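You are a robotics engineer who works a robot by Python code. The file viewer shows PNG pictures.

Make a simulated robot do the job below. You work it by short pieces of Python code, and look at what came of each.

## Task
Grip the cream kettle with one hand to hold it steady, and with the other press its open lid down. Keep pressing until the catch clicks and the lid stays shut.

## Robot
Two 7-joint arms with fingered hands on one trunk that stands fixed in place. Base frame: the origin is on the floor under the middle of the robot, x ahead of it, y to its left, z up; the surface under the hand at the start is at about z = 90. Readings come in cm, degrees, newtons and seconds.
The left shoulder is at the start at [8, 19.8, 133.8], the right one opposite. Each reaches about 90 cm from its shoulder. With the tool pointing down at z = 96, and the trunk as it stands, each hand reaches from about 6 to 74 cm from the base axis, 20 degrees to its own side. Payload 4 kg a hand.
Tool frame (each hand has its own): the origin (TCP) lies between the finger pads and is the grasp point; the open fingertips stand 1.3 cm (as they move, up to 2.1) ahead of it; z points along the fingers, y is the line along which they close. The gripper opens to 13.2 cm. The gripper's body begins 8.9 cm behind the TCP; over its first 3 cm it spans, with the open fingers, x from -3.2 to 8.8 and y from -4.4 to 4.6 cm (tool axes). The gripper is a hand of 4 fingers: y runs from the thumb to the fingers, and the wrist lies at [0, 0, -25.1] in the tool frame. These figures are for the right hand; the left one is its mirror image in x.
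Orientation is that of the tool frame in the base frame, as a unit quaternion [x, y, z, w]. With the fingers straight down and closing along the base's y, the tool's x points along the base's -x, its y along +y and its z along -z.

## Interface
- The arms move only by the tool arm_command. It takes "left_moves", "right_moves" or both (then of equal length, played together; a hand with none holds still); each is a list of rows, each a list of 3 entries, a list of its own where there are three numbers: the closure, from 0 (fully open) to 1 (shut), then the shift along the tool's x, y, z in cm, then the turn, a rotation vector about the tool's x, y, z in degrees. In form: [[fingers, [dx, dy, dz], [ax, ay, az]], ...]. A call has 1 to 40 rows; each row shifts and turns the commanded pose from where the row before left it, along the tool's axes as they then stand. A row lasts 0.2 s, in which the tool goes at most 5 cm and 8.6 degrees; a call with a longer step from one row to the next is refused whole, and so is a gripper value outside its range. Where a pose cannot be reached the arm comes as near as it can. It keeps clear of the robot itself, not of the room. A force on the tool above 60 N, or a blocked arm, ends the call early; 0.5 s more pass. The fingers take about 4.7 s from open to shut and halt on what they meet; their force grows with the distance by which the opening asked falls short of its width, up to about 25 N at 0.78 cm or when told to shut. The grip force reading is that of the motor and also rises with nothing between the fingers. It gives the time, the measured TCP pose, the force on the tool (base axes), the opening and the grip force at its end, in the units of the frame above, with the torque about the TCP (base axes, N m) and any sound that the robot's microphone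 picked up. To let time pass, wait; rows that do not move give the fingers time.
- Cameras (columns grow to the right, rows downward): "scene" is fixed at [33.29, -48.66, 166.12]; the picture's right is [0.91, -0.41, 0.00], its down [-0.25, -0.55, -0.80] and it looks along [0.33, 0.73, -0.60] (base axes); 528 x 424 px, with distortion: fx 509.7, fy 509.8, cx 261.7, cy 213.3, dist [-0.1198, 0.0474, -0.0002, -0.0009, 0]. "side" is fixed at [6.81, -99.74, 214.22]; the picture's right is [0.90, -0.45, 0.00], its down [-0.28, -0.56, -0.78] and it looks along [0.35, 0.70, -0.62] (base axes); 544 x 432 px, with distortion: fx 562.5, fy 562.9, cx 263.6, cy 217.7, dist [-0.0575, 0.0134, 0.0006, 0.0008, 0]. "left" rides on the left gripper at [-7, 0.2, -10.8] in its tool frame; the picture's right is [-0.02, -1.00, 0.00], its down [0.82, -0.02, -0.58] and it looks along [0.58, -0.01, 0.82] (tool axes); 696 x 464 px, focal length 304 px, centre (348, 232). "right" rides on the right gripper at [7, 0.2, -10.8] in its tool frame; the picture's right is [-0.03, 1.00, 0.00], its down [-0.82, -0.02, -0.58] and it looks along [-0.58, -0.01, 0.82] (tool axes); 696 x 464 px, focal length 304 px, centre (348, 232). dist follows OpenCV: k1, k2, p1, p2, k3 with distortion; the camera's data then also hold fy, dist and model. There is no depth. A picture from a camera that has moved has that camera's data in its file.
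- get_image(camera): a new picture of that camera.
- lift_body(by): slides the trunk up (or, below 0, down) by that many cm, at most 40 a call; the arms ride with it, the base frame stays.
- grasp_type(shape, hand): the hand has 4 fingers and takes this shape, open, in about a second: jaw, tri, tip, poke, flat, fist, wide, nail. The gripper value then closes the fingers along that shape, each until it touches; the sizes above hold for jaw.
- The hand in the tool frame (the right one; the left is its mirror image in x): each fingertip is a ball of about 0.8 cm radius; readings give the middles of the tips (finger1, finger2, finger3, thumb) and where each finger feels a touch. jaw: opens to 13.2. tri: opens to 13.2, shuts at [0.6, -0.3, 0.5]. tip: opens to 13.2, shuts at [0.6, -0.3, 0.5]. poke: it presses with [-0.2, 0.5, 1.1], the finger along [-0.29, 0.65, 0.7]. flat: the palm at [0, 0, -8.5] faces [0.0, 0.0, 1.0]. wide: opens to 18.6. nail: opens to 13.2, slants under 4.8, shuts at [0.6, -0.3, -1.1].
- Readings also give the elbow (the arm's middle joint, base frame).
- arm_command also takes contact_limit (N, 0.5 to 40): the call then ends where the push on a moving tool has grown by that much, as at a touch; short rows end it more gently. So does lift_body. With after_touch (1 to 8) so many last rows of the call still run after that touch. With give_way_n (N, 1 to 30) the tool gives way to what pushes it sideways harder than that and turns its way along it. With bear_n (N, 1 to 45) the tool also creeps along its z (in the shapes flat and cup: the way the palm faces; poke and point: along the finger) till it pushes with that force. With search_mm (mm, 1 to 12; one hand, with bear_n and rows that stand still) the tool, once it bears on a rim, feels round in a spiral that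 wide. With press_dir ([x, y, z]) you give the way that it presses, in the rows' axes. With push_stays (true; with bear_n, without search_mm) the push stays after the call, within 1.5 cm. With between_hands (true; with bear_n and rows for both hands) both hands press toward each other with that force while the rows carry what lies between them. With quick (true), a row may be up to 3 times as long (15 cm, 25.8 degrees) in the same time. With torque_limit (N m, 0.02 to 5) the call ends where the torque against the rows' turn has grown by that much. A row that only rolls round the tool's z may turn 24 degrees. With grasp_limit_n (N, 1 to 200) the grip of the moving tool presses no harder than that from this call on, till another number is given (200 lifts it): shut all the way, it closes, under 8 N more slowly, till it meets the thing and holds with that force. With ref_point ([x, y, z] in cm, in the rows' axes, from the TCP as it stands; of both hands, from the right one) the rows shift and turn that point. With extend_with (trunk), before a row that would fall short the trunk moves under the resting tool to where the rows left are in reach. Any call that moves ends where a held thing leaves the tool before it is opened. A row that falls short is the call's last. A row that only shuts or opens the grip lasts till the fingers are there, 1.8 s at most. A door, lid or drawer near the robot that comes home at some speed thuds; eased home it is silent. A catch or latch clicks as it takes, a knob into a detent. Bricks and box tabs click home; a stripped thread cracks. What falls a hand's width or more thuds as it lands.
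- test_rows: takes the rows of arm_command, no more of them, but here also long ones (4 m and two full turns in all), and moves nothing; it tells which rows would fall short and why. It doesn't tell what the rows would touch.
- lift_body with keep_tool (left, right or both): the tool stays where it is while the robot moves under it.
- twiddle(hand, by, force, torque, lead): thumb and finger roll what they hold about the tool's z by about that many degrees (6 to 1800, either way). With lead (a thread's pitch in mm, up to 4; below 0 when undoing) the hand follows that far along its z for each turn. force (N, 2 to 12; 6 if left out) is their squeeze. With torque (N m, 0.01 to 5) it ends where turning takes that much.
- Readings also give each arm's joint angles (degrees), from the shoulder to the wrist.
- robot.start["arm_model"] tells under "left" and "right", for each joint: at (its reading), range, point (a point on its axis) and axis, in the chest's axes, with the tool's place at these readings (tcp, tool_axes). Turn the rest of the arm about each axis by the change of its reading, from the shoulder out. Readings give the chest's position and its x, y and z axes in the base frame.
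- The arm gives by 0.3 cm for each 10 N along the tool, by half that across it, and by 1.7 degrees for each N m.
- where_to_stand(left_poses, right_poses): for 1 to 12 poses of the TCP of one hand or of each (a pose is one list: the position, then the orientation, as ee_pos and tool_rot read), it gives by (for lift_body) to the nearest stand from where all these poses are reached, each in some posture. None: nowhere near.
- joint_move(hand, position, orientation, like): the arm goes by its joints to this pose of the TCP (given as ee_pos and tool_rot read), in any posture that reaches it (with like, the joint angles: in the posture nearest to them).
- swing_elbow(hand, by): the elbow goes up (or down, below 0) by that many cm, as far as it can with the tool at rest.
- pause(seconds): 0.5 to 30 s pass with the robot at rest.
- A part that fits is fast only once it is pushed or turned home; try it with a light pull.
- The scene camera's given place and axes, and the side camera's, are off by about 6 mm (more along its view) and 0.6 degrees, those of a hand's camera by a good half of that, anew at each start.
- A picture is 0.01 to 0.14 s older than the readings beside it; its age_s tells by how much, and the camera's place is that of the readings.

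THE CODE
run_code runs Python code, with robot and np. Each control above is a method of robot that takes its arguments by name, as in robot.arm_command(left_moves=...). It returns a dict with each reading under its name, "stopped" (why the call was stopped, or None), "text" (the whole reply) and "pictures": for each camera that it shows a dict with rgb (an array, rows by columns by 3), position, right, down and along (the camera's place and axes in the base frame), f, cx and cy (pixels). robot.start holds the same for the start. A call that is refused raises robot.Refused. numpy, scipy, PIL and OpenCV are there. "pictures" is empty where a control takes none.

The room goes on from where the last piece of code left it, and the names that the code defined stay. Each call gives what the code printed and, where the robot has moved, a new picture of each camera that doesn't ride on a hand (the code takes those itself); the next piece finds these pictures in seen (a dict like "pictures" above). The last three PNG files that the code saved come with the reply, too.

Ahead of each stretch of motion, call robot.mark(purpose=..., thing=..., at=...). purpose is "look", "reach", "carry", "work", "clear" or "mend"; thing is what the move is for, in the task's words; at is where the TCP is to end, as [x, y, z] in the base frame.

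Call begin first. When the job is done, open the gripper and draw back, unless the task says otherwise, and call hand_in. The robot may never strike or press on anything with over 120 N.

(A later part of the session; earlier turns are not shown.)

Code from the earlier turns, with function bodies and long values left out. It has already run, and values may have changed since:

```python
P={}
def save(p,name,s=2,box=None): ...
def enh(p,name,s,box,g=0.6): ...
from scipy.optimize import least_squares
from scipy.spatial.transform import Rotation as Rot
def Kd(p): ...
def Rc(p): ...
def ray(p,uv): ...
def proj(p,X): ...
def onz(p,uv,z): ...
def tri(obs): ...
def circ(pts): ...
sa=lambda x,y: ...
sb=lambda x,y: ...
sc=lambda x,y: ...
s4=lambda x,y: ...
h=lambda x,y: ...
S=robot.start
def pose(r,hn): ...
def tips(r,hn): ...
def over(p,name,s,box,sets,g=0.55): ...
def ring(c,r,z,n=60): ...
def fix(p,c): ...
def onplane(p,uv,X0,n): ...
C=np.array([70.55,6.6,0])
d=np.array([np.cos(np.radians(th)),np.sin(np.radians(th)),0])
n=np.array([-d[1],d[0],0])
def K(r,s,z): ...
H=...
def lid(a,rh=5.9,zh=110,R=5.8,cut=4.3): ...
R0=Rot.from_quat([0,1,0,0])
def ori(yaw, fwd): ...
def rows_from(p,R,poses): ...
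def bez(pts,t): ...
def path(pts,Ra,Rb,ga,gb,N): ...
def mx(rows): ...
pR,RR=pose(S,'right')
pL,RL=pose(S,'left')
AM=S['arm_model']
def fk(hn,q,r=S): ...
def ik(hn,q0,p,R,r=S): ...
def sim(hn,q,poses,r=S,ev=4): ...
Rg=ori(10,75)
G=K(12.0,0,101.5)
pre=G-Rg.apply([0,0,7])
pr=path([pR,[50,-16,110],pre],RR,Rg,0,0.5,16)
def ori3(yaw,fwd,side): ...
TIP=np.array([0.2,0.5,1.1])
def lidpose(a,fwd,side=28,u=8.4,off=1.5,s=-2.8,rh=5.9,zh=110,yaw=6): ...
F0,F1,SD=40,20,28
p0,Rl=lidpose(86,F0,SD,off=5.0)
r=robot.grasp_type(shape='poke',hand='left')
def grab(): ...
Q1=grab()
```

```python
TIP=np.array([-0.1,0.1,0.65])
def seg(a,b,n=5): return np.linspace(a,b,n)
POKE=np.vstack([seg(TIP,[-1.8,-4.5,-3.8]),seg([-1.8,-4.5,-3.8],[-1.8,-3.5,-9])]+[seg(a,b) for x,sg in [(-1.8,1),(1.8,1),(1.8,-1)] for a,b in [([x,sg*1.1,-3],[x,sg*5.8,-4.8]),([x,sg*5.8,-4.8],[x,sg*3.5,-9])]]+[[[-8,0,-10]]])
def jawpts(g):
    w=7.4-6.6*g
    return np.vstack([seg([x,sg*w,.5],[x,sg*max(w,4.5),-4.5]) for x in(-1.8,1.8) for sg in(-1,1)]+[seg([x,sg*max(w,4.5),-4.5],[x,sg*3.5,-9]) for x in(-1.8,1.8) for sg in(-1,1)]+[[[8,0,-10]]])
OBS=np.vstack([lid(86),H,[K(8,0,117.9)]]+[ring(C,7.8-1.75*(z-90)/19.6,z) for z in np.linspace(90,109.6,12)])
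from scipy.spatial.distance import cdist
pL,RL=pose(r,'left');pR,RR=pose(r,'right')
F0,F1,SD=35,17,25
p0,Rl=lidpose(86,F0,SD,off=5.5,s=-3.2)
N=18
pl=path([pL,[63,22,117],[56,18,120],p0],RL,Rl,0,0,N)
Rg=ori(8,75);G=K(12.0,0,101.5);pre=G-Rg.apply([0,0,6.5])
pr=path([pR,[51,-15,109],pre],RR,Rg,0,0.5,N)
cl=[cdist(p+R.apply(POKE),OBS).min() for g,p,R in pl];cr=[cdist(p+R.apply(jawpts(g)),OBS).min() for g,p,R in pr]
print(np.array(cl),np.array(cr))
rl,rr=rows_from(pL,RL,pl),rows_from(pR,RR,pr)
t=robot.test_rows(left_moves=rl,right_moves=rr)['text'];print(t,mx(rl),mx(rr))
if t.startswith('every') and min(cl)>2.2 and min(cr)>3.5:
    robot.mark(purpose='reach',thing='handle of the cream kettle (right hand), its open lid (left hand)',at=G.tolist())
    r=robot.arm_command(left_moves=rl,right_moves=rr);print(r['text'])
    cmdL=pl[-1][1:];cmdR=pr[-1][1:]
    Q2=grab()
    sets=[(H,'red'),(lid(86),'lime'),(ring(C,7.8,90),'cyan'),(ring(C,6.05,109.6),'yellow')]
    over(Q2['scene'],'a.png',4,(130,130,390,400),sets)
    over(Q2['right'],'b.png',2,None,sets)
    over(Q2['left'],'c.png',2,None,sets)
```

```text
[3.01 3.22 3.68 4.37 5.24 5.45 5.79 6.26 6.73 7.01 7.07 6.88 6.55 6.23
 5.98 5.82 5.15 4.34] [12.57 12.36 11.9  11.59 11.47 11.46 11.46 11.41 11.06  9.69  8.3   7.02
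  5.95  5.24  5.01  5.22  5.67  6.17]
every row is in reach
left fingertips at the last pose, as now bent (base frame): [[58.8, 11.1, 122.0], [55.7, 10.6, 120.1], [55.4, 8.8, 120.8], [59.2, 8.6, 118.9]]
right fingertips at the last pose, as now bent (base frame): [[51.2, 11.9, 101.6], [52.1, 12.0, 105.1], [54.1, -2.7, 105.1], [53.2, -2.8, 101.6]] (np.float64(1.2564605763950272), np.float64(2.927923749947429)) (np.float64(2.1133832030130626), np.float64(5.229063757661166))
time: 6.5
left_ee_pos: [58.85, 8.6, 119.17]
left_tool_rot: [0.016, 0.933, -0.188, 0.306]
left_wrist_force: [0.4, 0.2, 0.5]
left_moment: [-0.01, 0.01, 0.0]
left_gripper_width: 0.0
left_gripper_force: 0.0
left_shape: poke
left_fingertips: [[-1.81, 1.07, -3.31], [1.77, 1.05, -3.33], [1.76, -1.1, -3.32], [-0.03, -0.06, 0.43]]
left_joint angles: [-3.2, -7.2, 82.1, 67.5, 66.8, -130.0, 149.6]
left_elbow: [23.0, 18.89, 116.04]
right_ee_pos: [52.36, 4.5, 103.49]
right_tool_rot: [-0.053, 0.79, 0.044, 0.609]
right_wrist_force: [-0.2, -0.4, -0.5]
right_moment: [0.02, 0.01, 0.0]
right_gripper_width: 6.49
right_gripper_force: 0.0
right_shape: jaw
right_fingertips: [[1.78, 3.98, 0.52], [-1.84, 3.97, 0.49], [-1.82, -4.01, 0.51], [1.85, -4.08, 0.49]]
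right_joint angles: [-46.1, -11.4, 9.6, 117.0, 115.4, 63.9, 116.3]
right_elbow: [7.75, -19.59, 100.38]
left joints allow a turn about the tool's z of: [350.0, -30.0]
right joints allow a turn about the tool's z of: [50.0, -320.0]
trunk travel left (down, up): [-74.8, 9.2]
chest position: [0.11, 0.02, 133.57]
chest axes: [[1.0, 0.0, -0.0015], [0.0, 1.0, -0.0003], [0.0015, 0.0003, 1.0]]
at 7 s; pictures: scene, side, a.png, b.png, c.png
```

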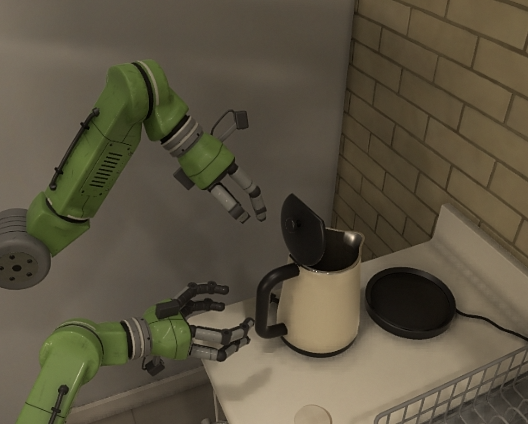

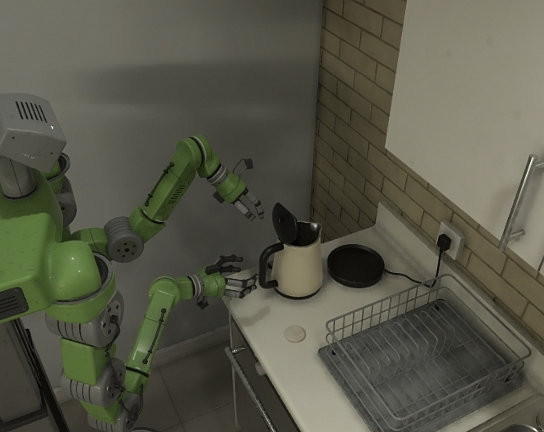

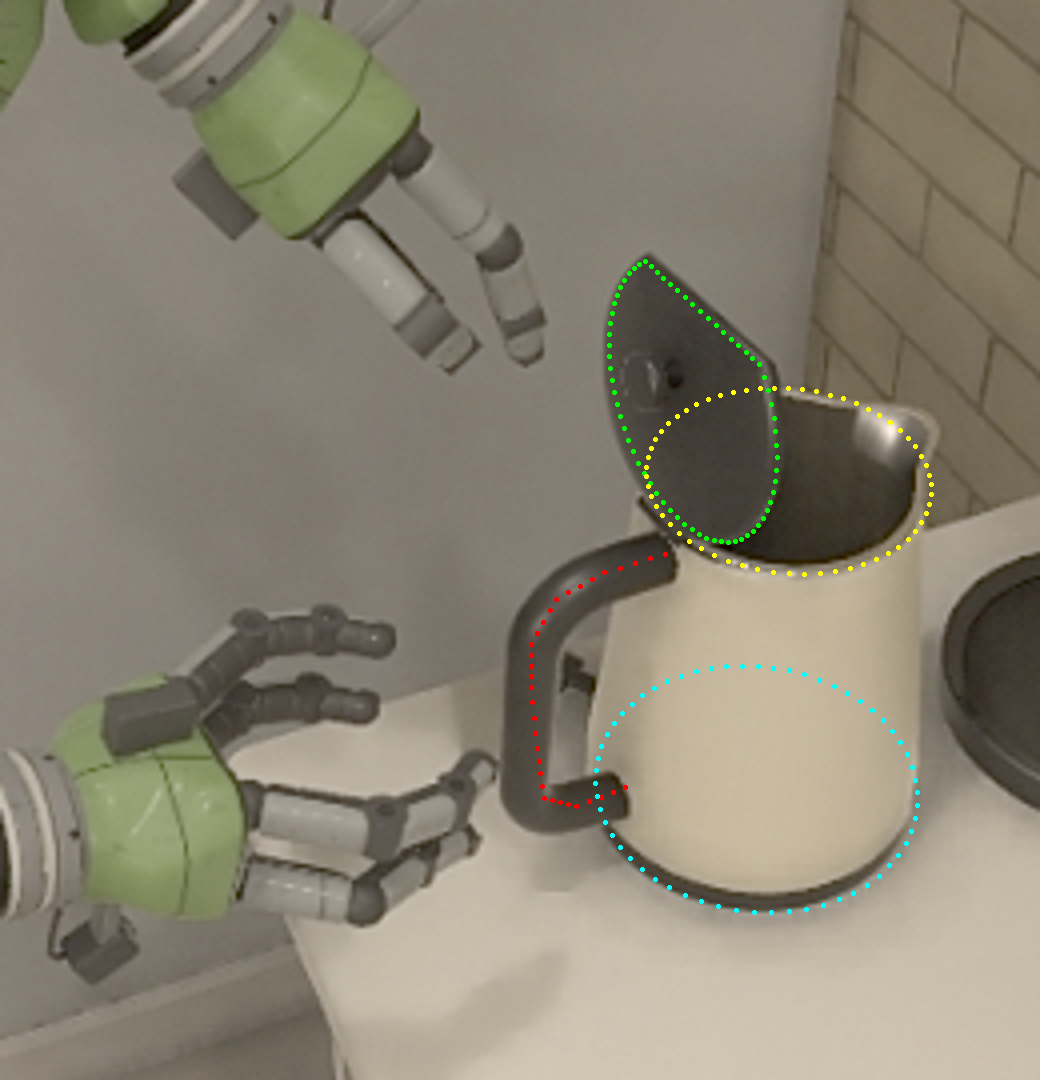

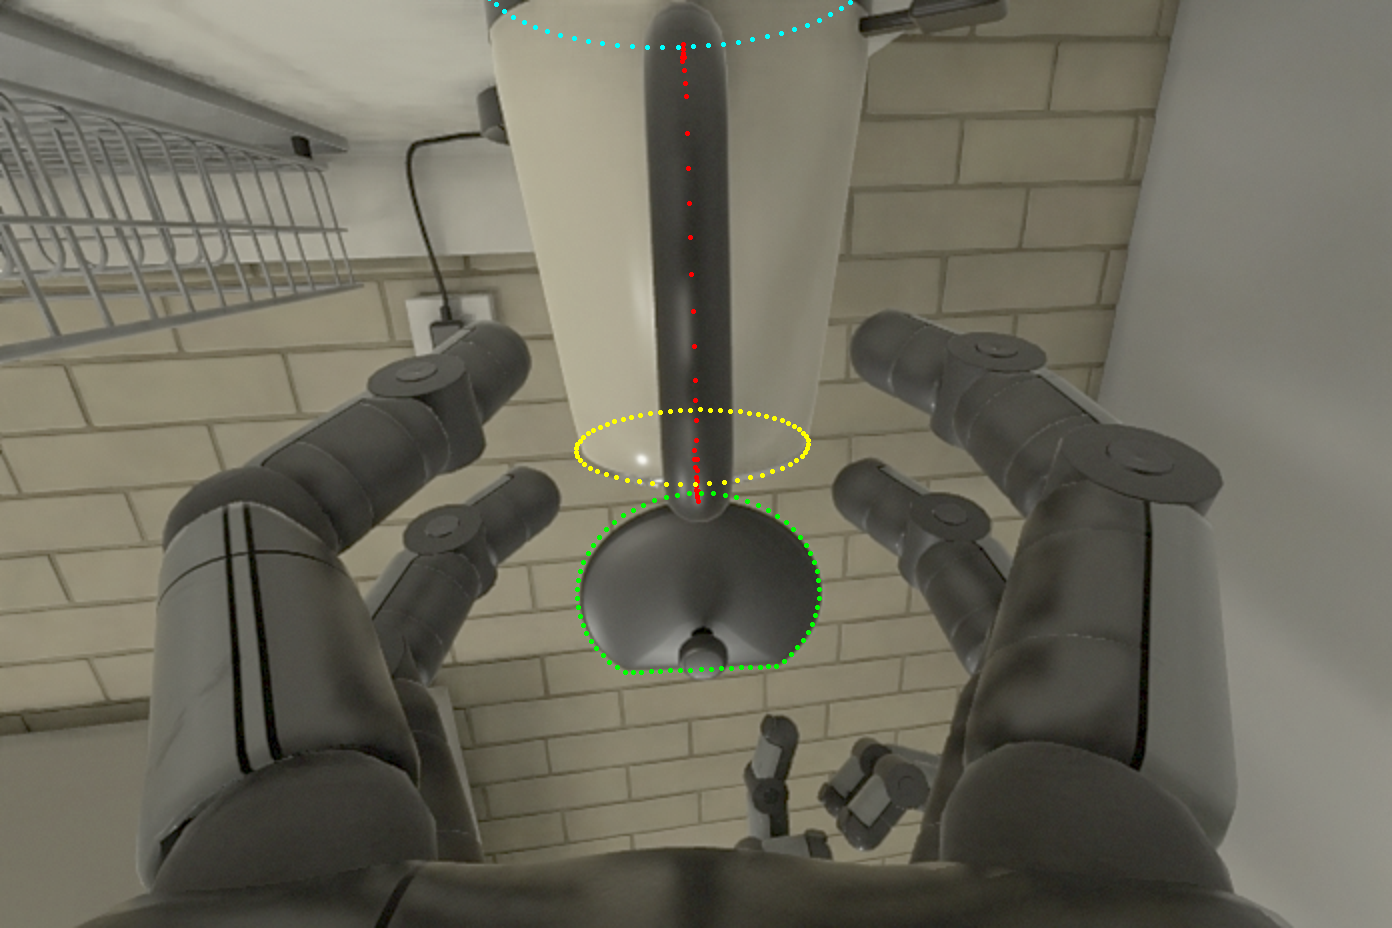

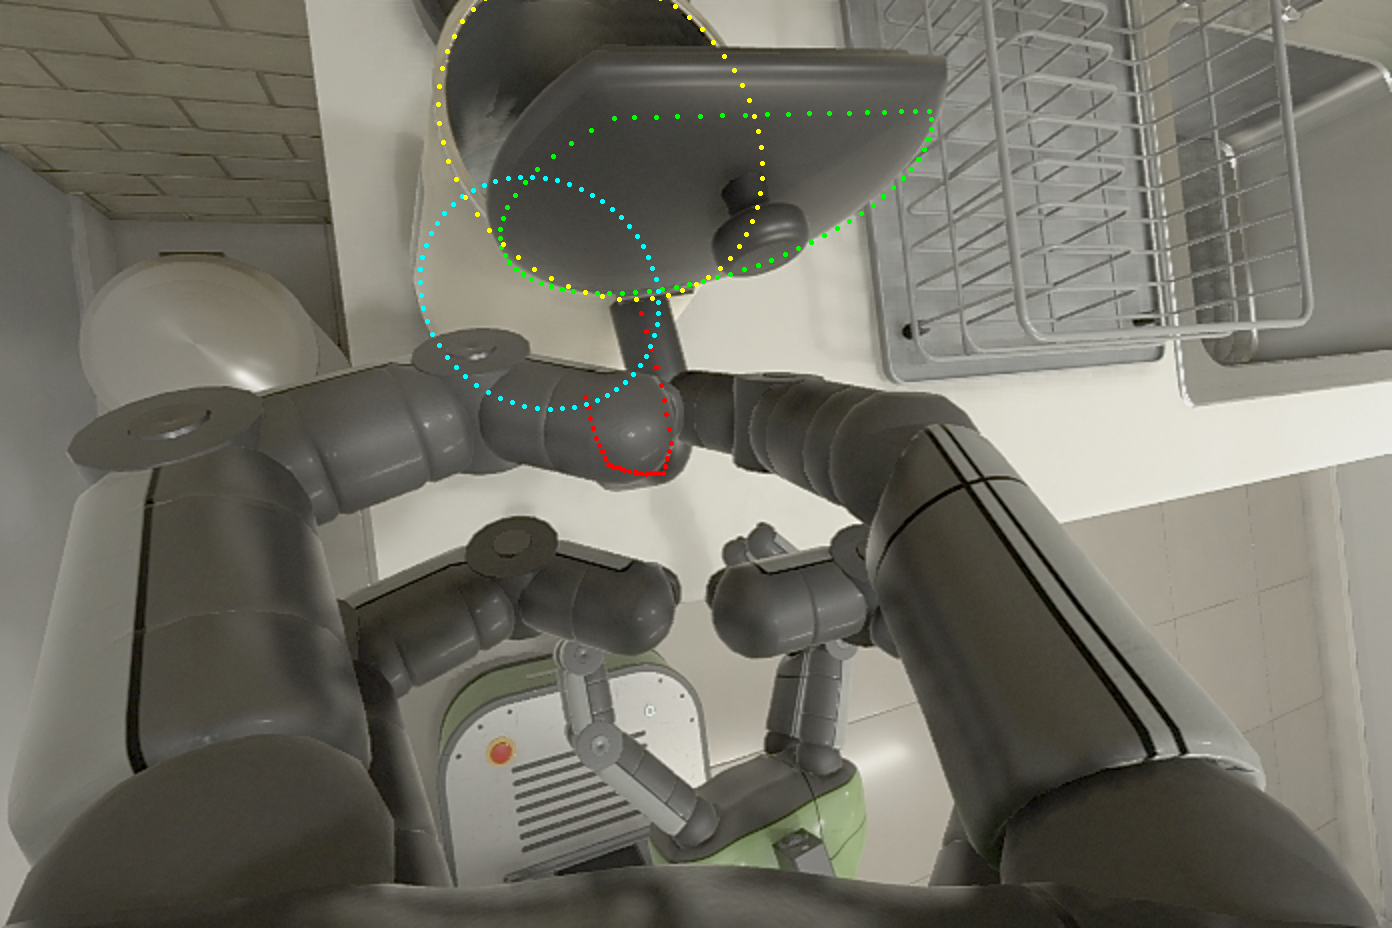

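```python
def kf(X): return np.array([(X-C)@d,(X-C)@n,X[2]])
for nm,l,rr_,s in [('cornerL',(592,68),(782,662),(372,75)),('cornerR',(945,75),(626,671),(612,285)),('knob',(766,254),(703,659),(352,322)),('stem',(742,190),(702,633),(428,308))]:
    X,e=tri([(Q2['left'],h(*l)),(Q2['right'],h(*rr_)),(Q2['scene'],sb(*s))]);print(nm,X,kf(X),e)
X,e=tri([(Q1['left'],h(1240,486)),(Q2['left'],h(693,290))]);print('hinge',kf(X),e)
a4=lambda x,y:(130+x/4,130+y/4)
print([kf(onplane(Q2['scene'],a4(*u),C,n)) for u in [(532,660),(528,720),(524,785)]])
enh(Q2['left'],'a.png',5,(220,0,490,190),0.5)
enh(Q2['right'],'b.png',7,(270,200,430,350),0.5)
enh(Q2['scene'],'c.png',6,(245,185,375,365),0.5)
```

```text
cornerL [ 65.45  10.29 120.28] [  4.69  -4.2  120.28] [array([-0. , 10.2]), array([-0.2, -0.2]), array([ 1.4, -1.4])]
cornerR [ 66.2    2.15 120.43] [  4.79   3.97 120.43] [array([-3.7,  6.1]), array([-0.9,  0.4]), array([ 1.1, -1.4])]
knob [ 62.99   5.87 117.78] [  7.6   -0.06 117.78] [array([-3.3,  5.9]), array([-0. ,  1.5]), array([ 2.2, -0.4])]
stem [ 64.69   6.08 117.51] [  5.88  -0.1  117.51] [array([-1.7,  6.1]), array([0. , 0.5]), array([ 1.8, -0.8])]
hinge [  5.92   1.71 109.84] [array([-3.2,  0.3]), array([ 1.4, -1.2])]
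[array([ 12.66,  -0.  , 105.1 ]), array([ 12.85,   0.  , 101.57]), array([13.05,  0.  , 97.52])]
at 7 s; pictures: a.png, b.png, c.png
```

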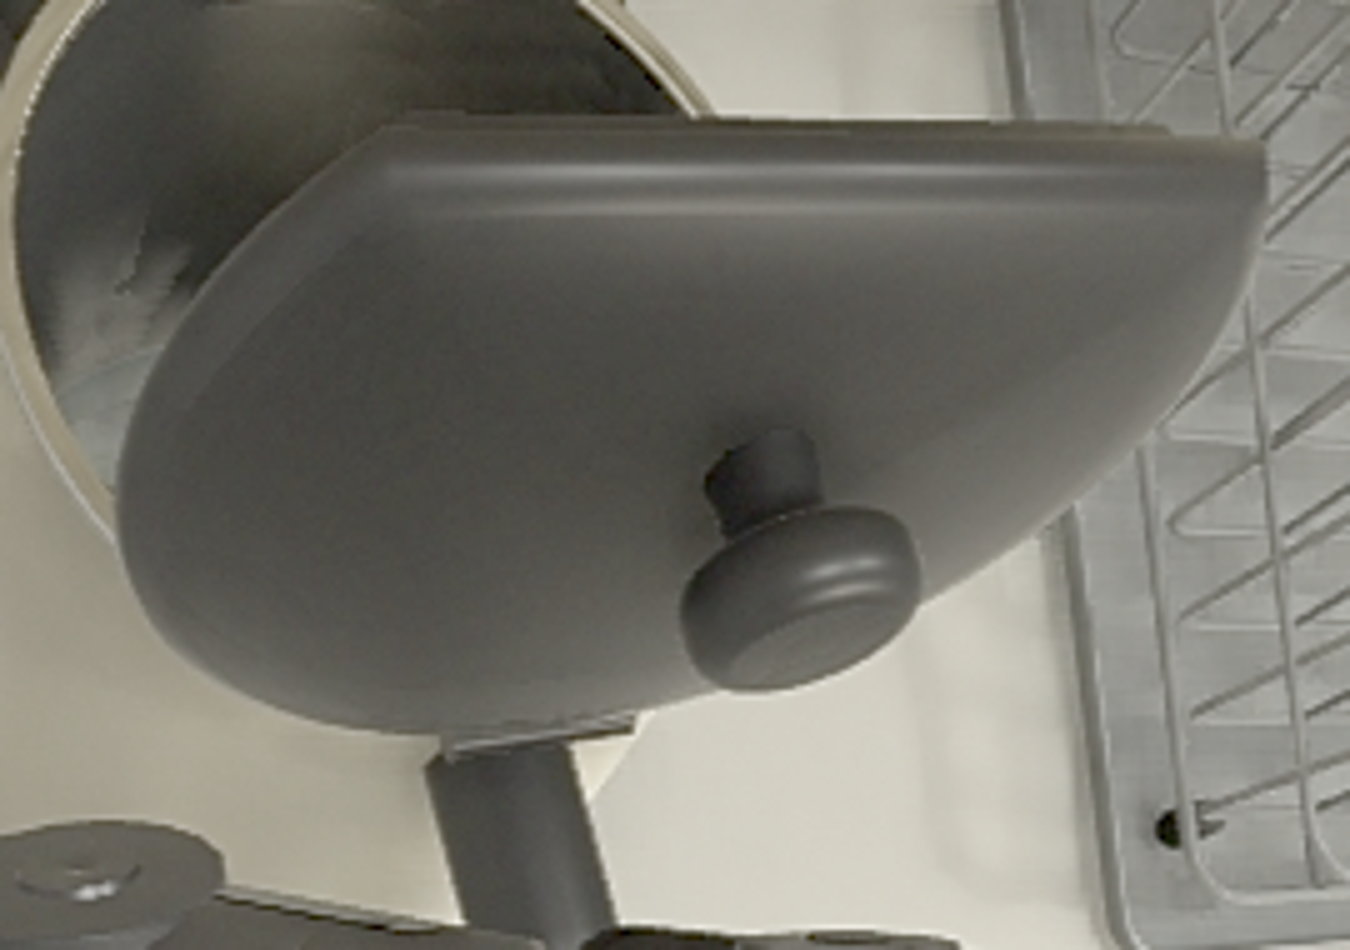

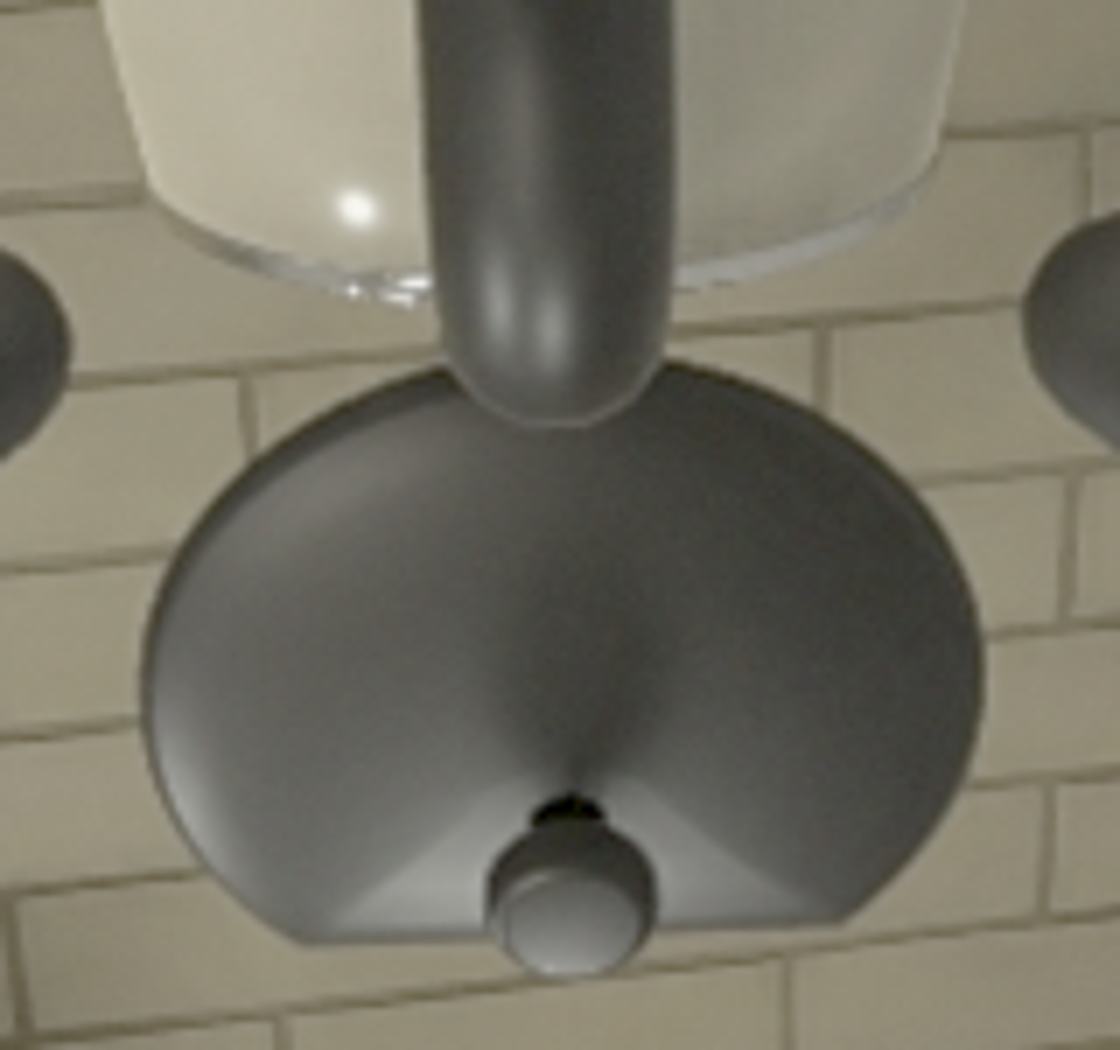

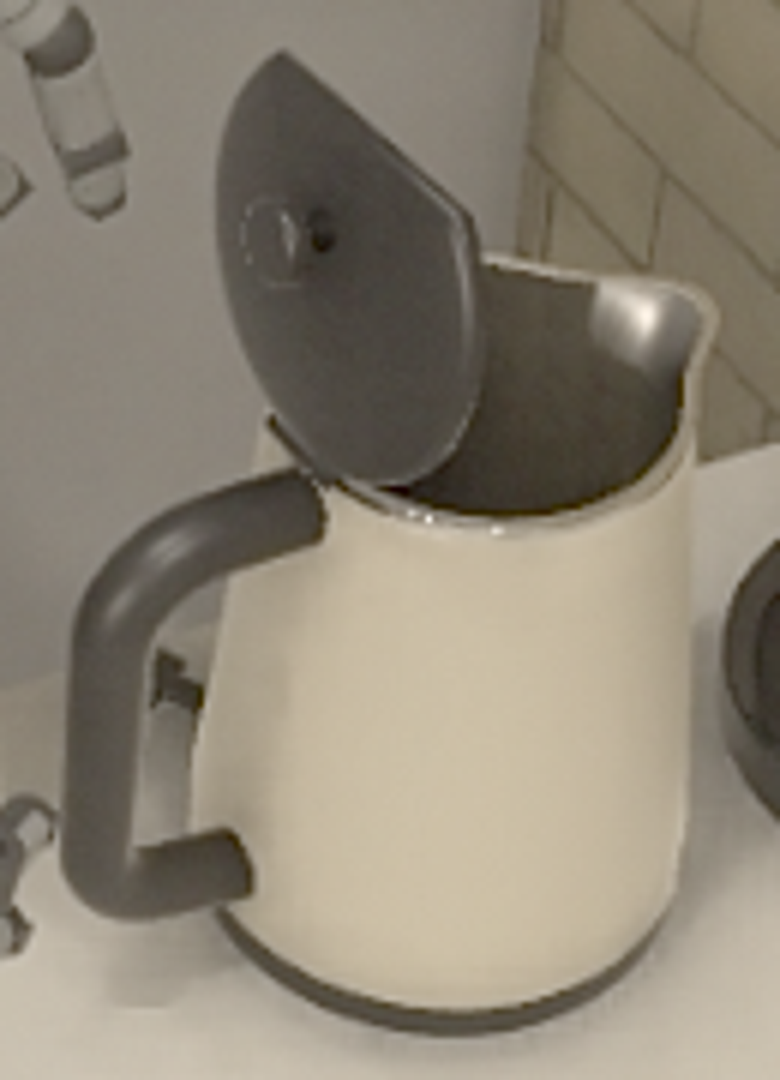

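```python
Rg=ori(6,82);G=K(12.55,0,101.2)
pg=path([cmdR[0],G],cmdR[1],Rg,0.5,0.68,6)
rr=rows_from(*cmdR,pg)+[[1.0,[0,0,0],[0,0,0]],[1.0,[0,0,0],[0,0,0]],[1.0,[0,0,0],[0,0,0]]]
t=robot.test_rows(right_moves=rr)['text'];print(t)
if t.startswith('every'):
    robot.mark(purpose='reach',thing='handle of the cream kettle',at=G.tolist())
    r=robot.arm_command(right_moves=rr);print(r['text'])
    cmdR=(G,Rg)
    Q3=grab()
    sets=[(H,'red'),(lid(84),'lime'),(ring(C,7.8,90),'cyan'),(ring(C,6.05,109.6),'yellow')]
    over(Q3['scene'],'a.png',4,(130,130,390,400),sets)
    over(Q3['right'],'b.png',2,None,sets)
    over(Q3['left'],'c.png',2,None,sets)
```

```text
every row is in reach
right fingertips at the last pose, as now bent (base frame): [[57.7, 9.3, 99.7], [58.2, 9.4, 103.2], [59.0, 1.4, 103.2], [58.5, 1.3, 99.6]]
time: 10.0
left_ee_pos: [58.89, 8.6, 119.19]
left_tool_rot: [0.016, 0.933, -0.189, 0.306]
left_wrist_force: [0.1, 0.3, -0.8]
left_mean force: [-0.06, 0.34, 0.08]
left_moment: [0.03, -0.01, 0.0]
left_gripper_width: 0.0
left_gripper_force: 0.2
left_shape: poke
left_fingertips: [[-1.81, 1.07, -3.31], [1.77, 1.05, -3.33], [1.76, -1.1, -3.32], [-0.03, -0.06, 0.43]]
left_joint angles: [-3.2, -7.4, 82.3, 67.6, 66.9, -130.1, 149.7]
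left_elbow: [23.0, 18.89, 116.04]
right_ee_pos: [58.06, 5.47, 101.53]
right_tool_rot: [-0.04, 0.754, 0.035, 0.654]
right_wrist_force: [4.0, -0.7, 0.6]
right_mean force: [3.42, -0.48, 0.29]
right_moment: [-0.05, 0.05, -0.03]
right_gripper_width: 1.97
right_gripper_force: 25.3
right_shape: jaw
right_fingertips: [[1.79, 1.58, 0.37], [-1.82, 1.43, 0.4], [-1.8, -1.67, 0.5], [1.84, -1.76, 0.41]]
right_touch: [[1.82, 1.1, 0.36], [-1.8, 1.09, 0.27], [-1.72, -1.15, 0.3], [1.79, -1.2, 0.43]]
right_joint angles: [-41.9, -2.7, 4.3, 104.6, 108.6, 49.9, 132.7]
right_elbow: [10.28, -17.68, 100.26]
right joints allow a turn about the tool's z of: [40.0, -340.0]
trunk travel left (down, up): [-74.5, 9.5]
chest position: [0.28, 0.08, 133.55]
chest axes: [[1.0, -0.0001, -0.0025], [0.0001, 1.0, -0.0003], [0.0025, 0.0003, 1.0]]
at 10 s; pictures: scene, side, a.png, b.png, c.png
```

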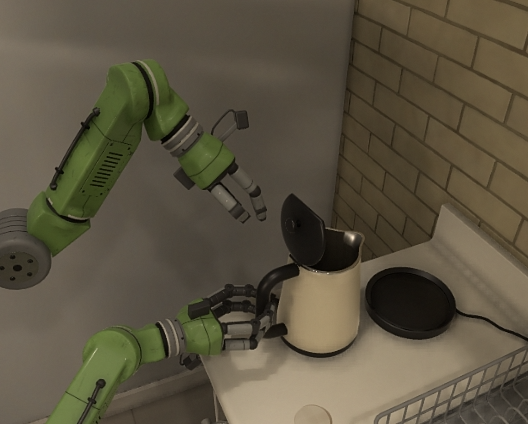

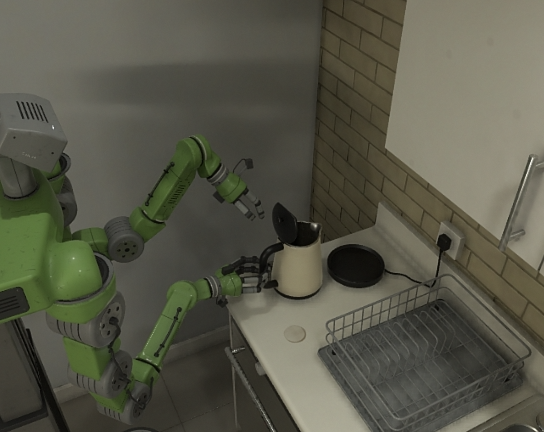

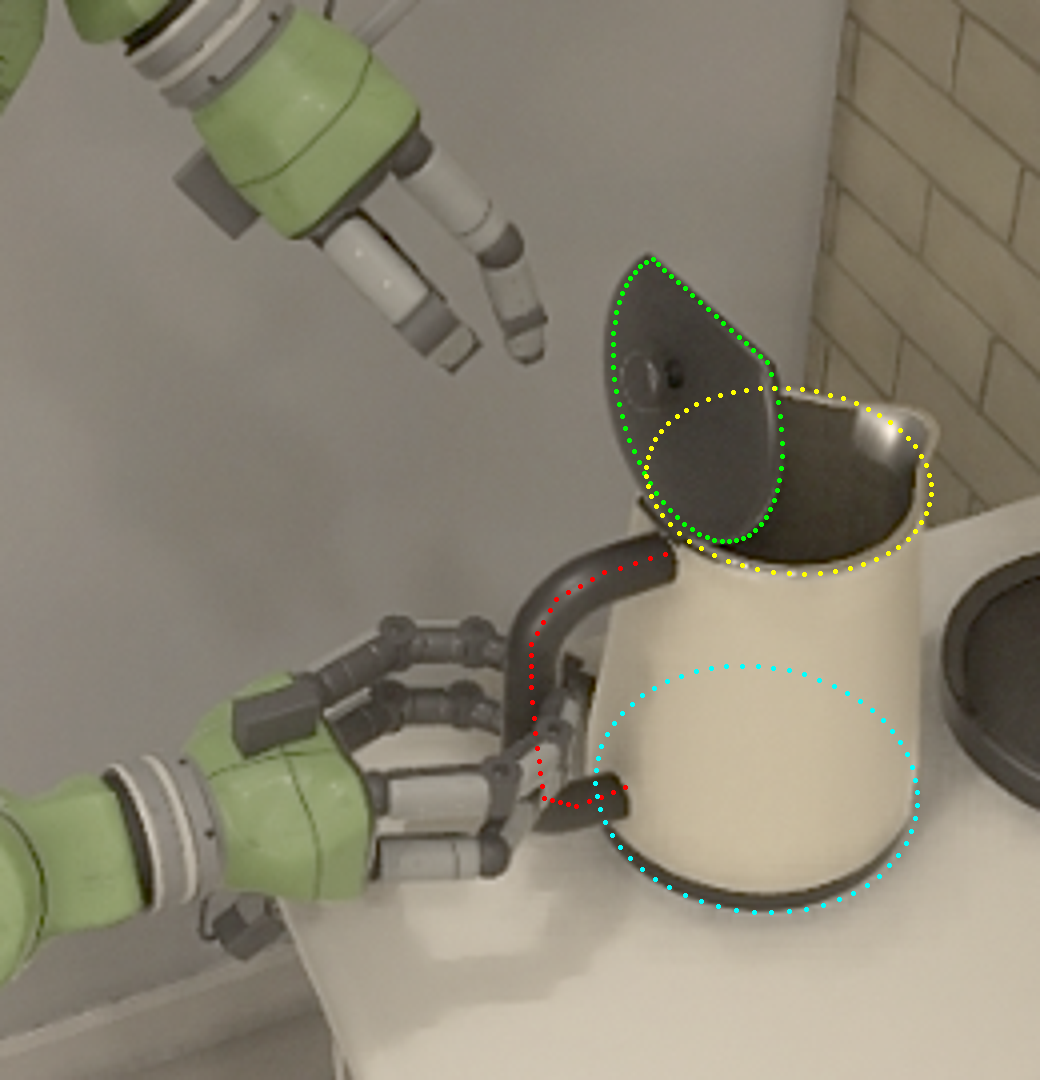

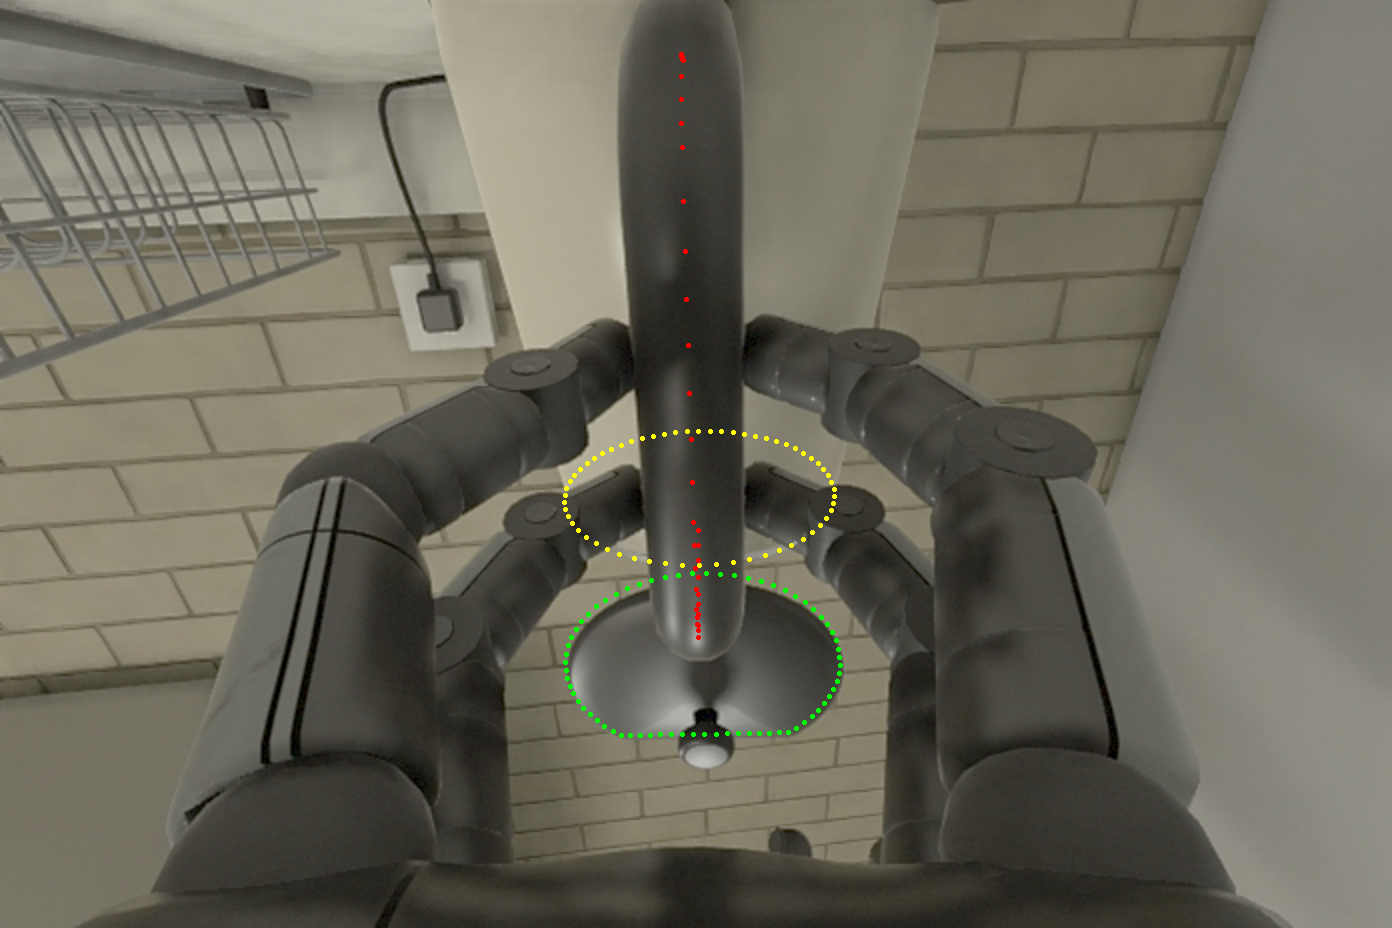

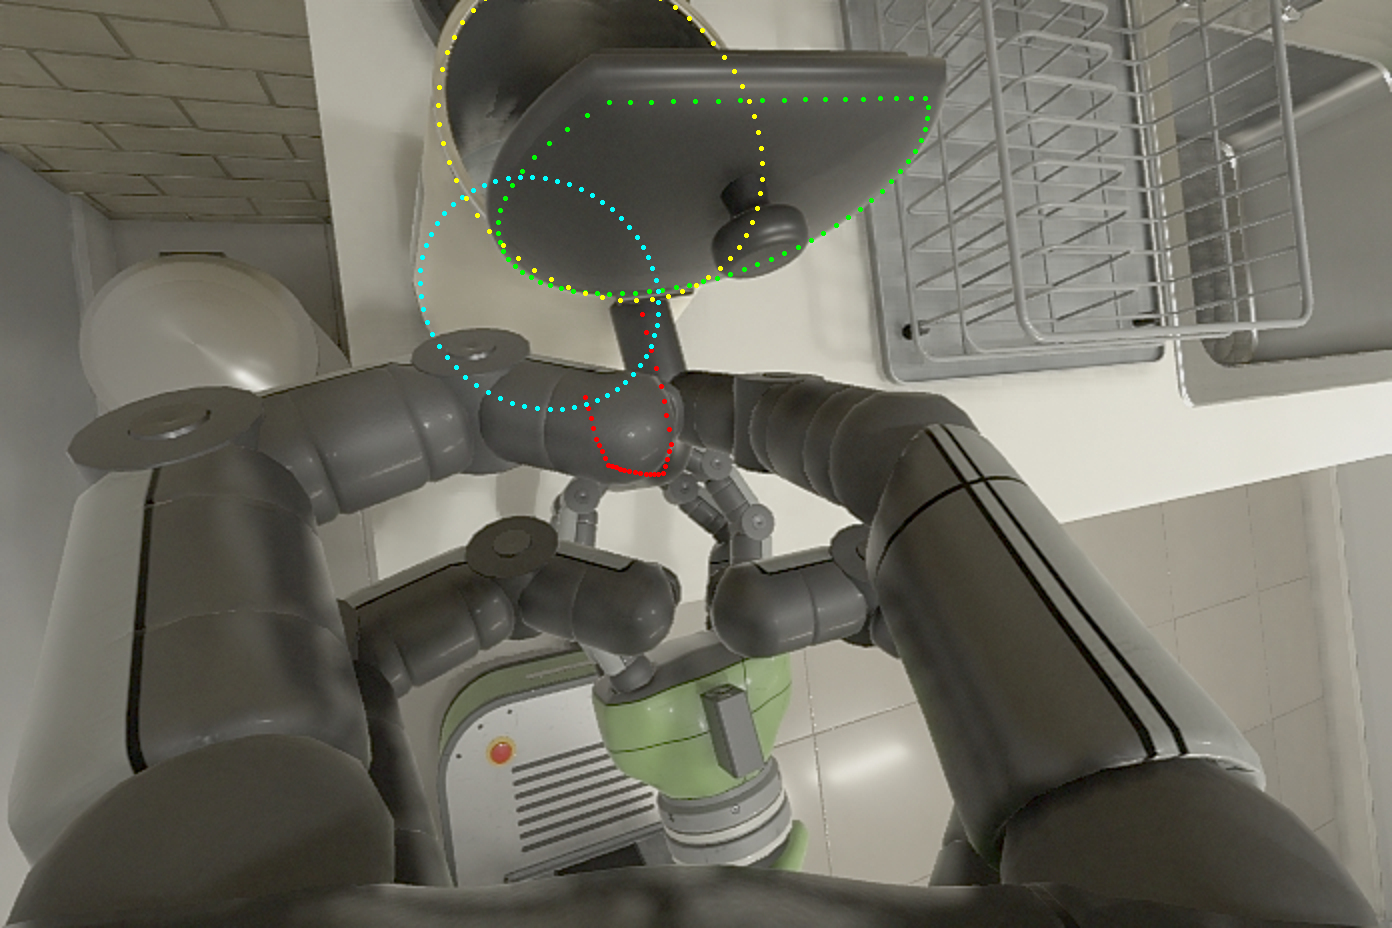

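```python
TIP=np.array([-0.03,-0.05,0.45])
kw=dict(u=8.0,s=-3.1,rh=5.8,zh=109.6)
def LP(a,off=1.7): return lidpose(a,F1+(F0-F1)*max(a,0)/82,SD,off=off,**kw)
pa=path([cmdL[0],LP(82)[0]],cmdL[1],LP(82)[1],0,0,4)+[(0,*LP(a)) for a in np.linspace(82,14,13)[1:]]
rl=rows_from(*cmdL,pa)
t=robot.test_rows(left_moves=rl)['text'];print(t,mx(rl))
if t.startswith('every'):
    robot.mark(purpose='work',thing='open lid of the cream kettle',at=LP(0)[0].tolist())
    r=robot.arm_command(left_moves=rl,contact_limit=14);print(r['stopped']);print(r['text'])
    cmdL=pa[-1][1:];print(cmdL[0])
    Q4=grab()
    sets=[(lid(14),'lime'),(ring(C,7.8,90),'cyan')]
    over(Q4['scene'],'a.png',4,(170,110,430,380),sets)
    over(Q4['right'],'b.png',2,None,sets)
    over(Q4['left'],'c.png',2,None,sets)
```

```text
every row is in reach
left fingertips at the last pose, as now bent (base frame): [[71.9, 12.5, 116.5], [68.6, 12.1, 115.3], [68.5, 10.1, 116.2], [71.5, 9.8, 113.1]] (np.float64(1.4169239497489585), np.float64(1.2439024390244047))
None
time: 16.4
left_ee_pos: [71.37, 9.99, 113.46]
left_tool_rot: [-0.013, 0.961, -0.206, 0.182]
left_wrist_force: [0.2, -0.2, 0.3]
left_moment: [0.01, 0.06, -0.01]
left_gripper_width: 0.0
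left_gripper_force: 0.1
left_shape: poke
left_fingertips: [[-1.81, 1.07, -3.31], [1.77, 1.05, -3.33], [1.76, -1.1, -3.32], [-0.03, -0.06, 0.43]]
left_joint angles: [0.0, 32.8, 55.6, 32.4, 64.1, -120.1, 140.2]
left_elbow: [34.25, 19.76, 122.41]
right_ee_pos: [58.05, 5.47, 101.53]
right_tool_rot: [-0.041, 0.754, 0.036, 0.655]
right_wrist_force: [3.0, -1.2, 0.0]
right_moment: [-0.06, 0.08, 0.01]
right_gripper_width: 1.97
right_gripper_force: 25.0
right_shape: jaw
right_fingertips: [[1.79, 1.58, 0.37], [-1.82, 1.43, 0.4], [-1.74, -1.63, 0.35], [1.84, -1.76, 0.41]]
right_touch: [[1.79, 1.14, 0.38], [-1.82, 1.13, 0.3], [-1.8, -1.15, 0.24], [1.75, -1.19, 0.37]]
right_joint angles: [-42.0, -2.8, 4.3, 104.7, 108.5, 50.0, 132.6]
right_elbow: [10.28, -17.68, 100.26]
left joints allow a turn about the tool's z of: [330.0, -40.0]
trunk travel left (down, up): [-74.5, 9.5]
chest position: [0.58, 0.06, 133.58]
chest axes: [[1.0, 0.0, -0.0032], [0.0, 1.0, -0.0004], [0.0032, 0.0004, 1.0]]
heard: click
[ 71.58  10.06 113.54]
at 16 s; pictures: scene, side, a.png, b.png, c.png
```

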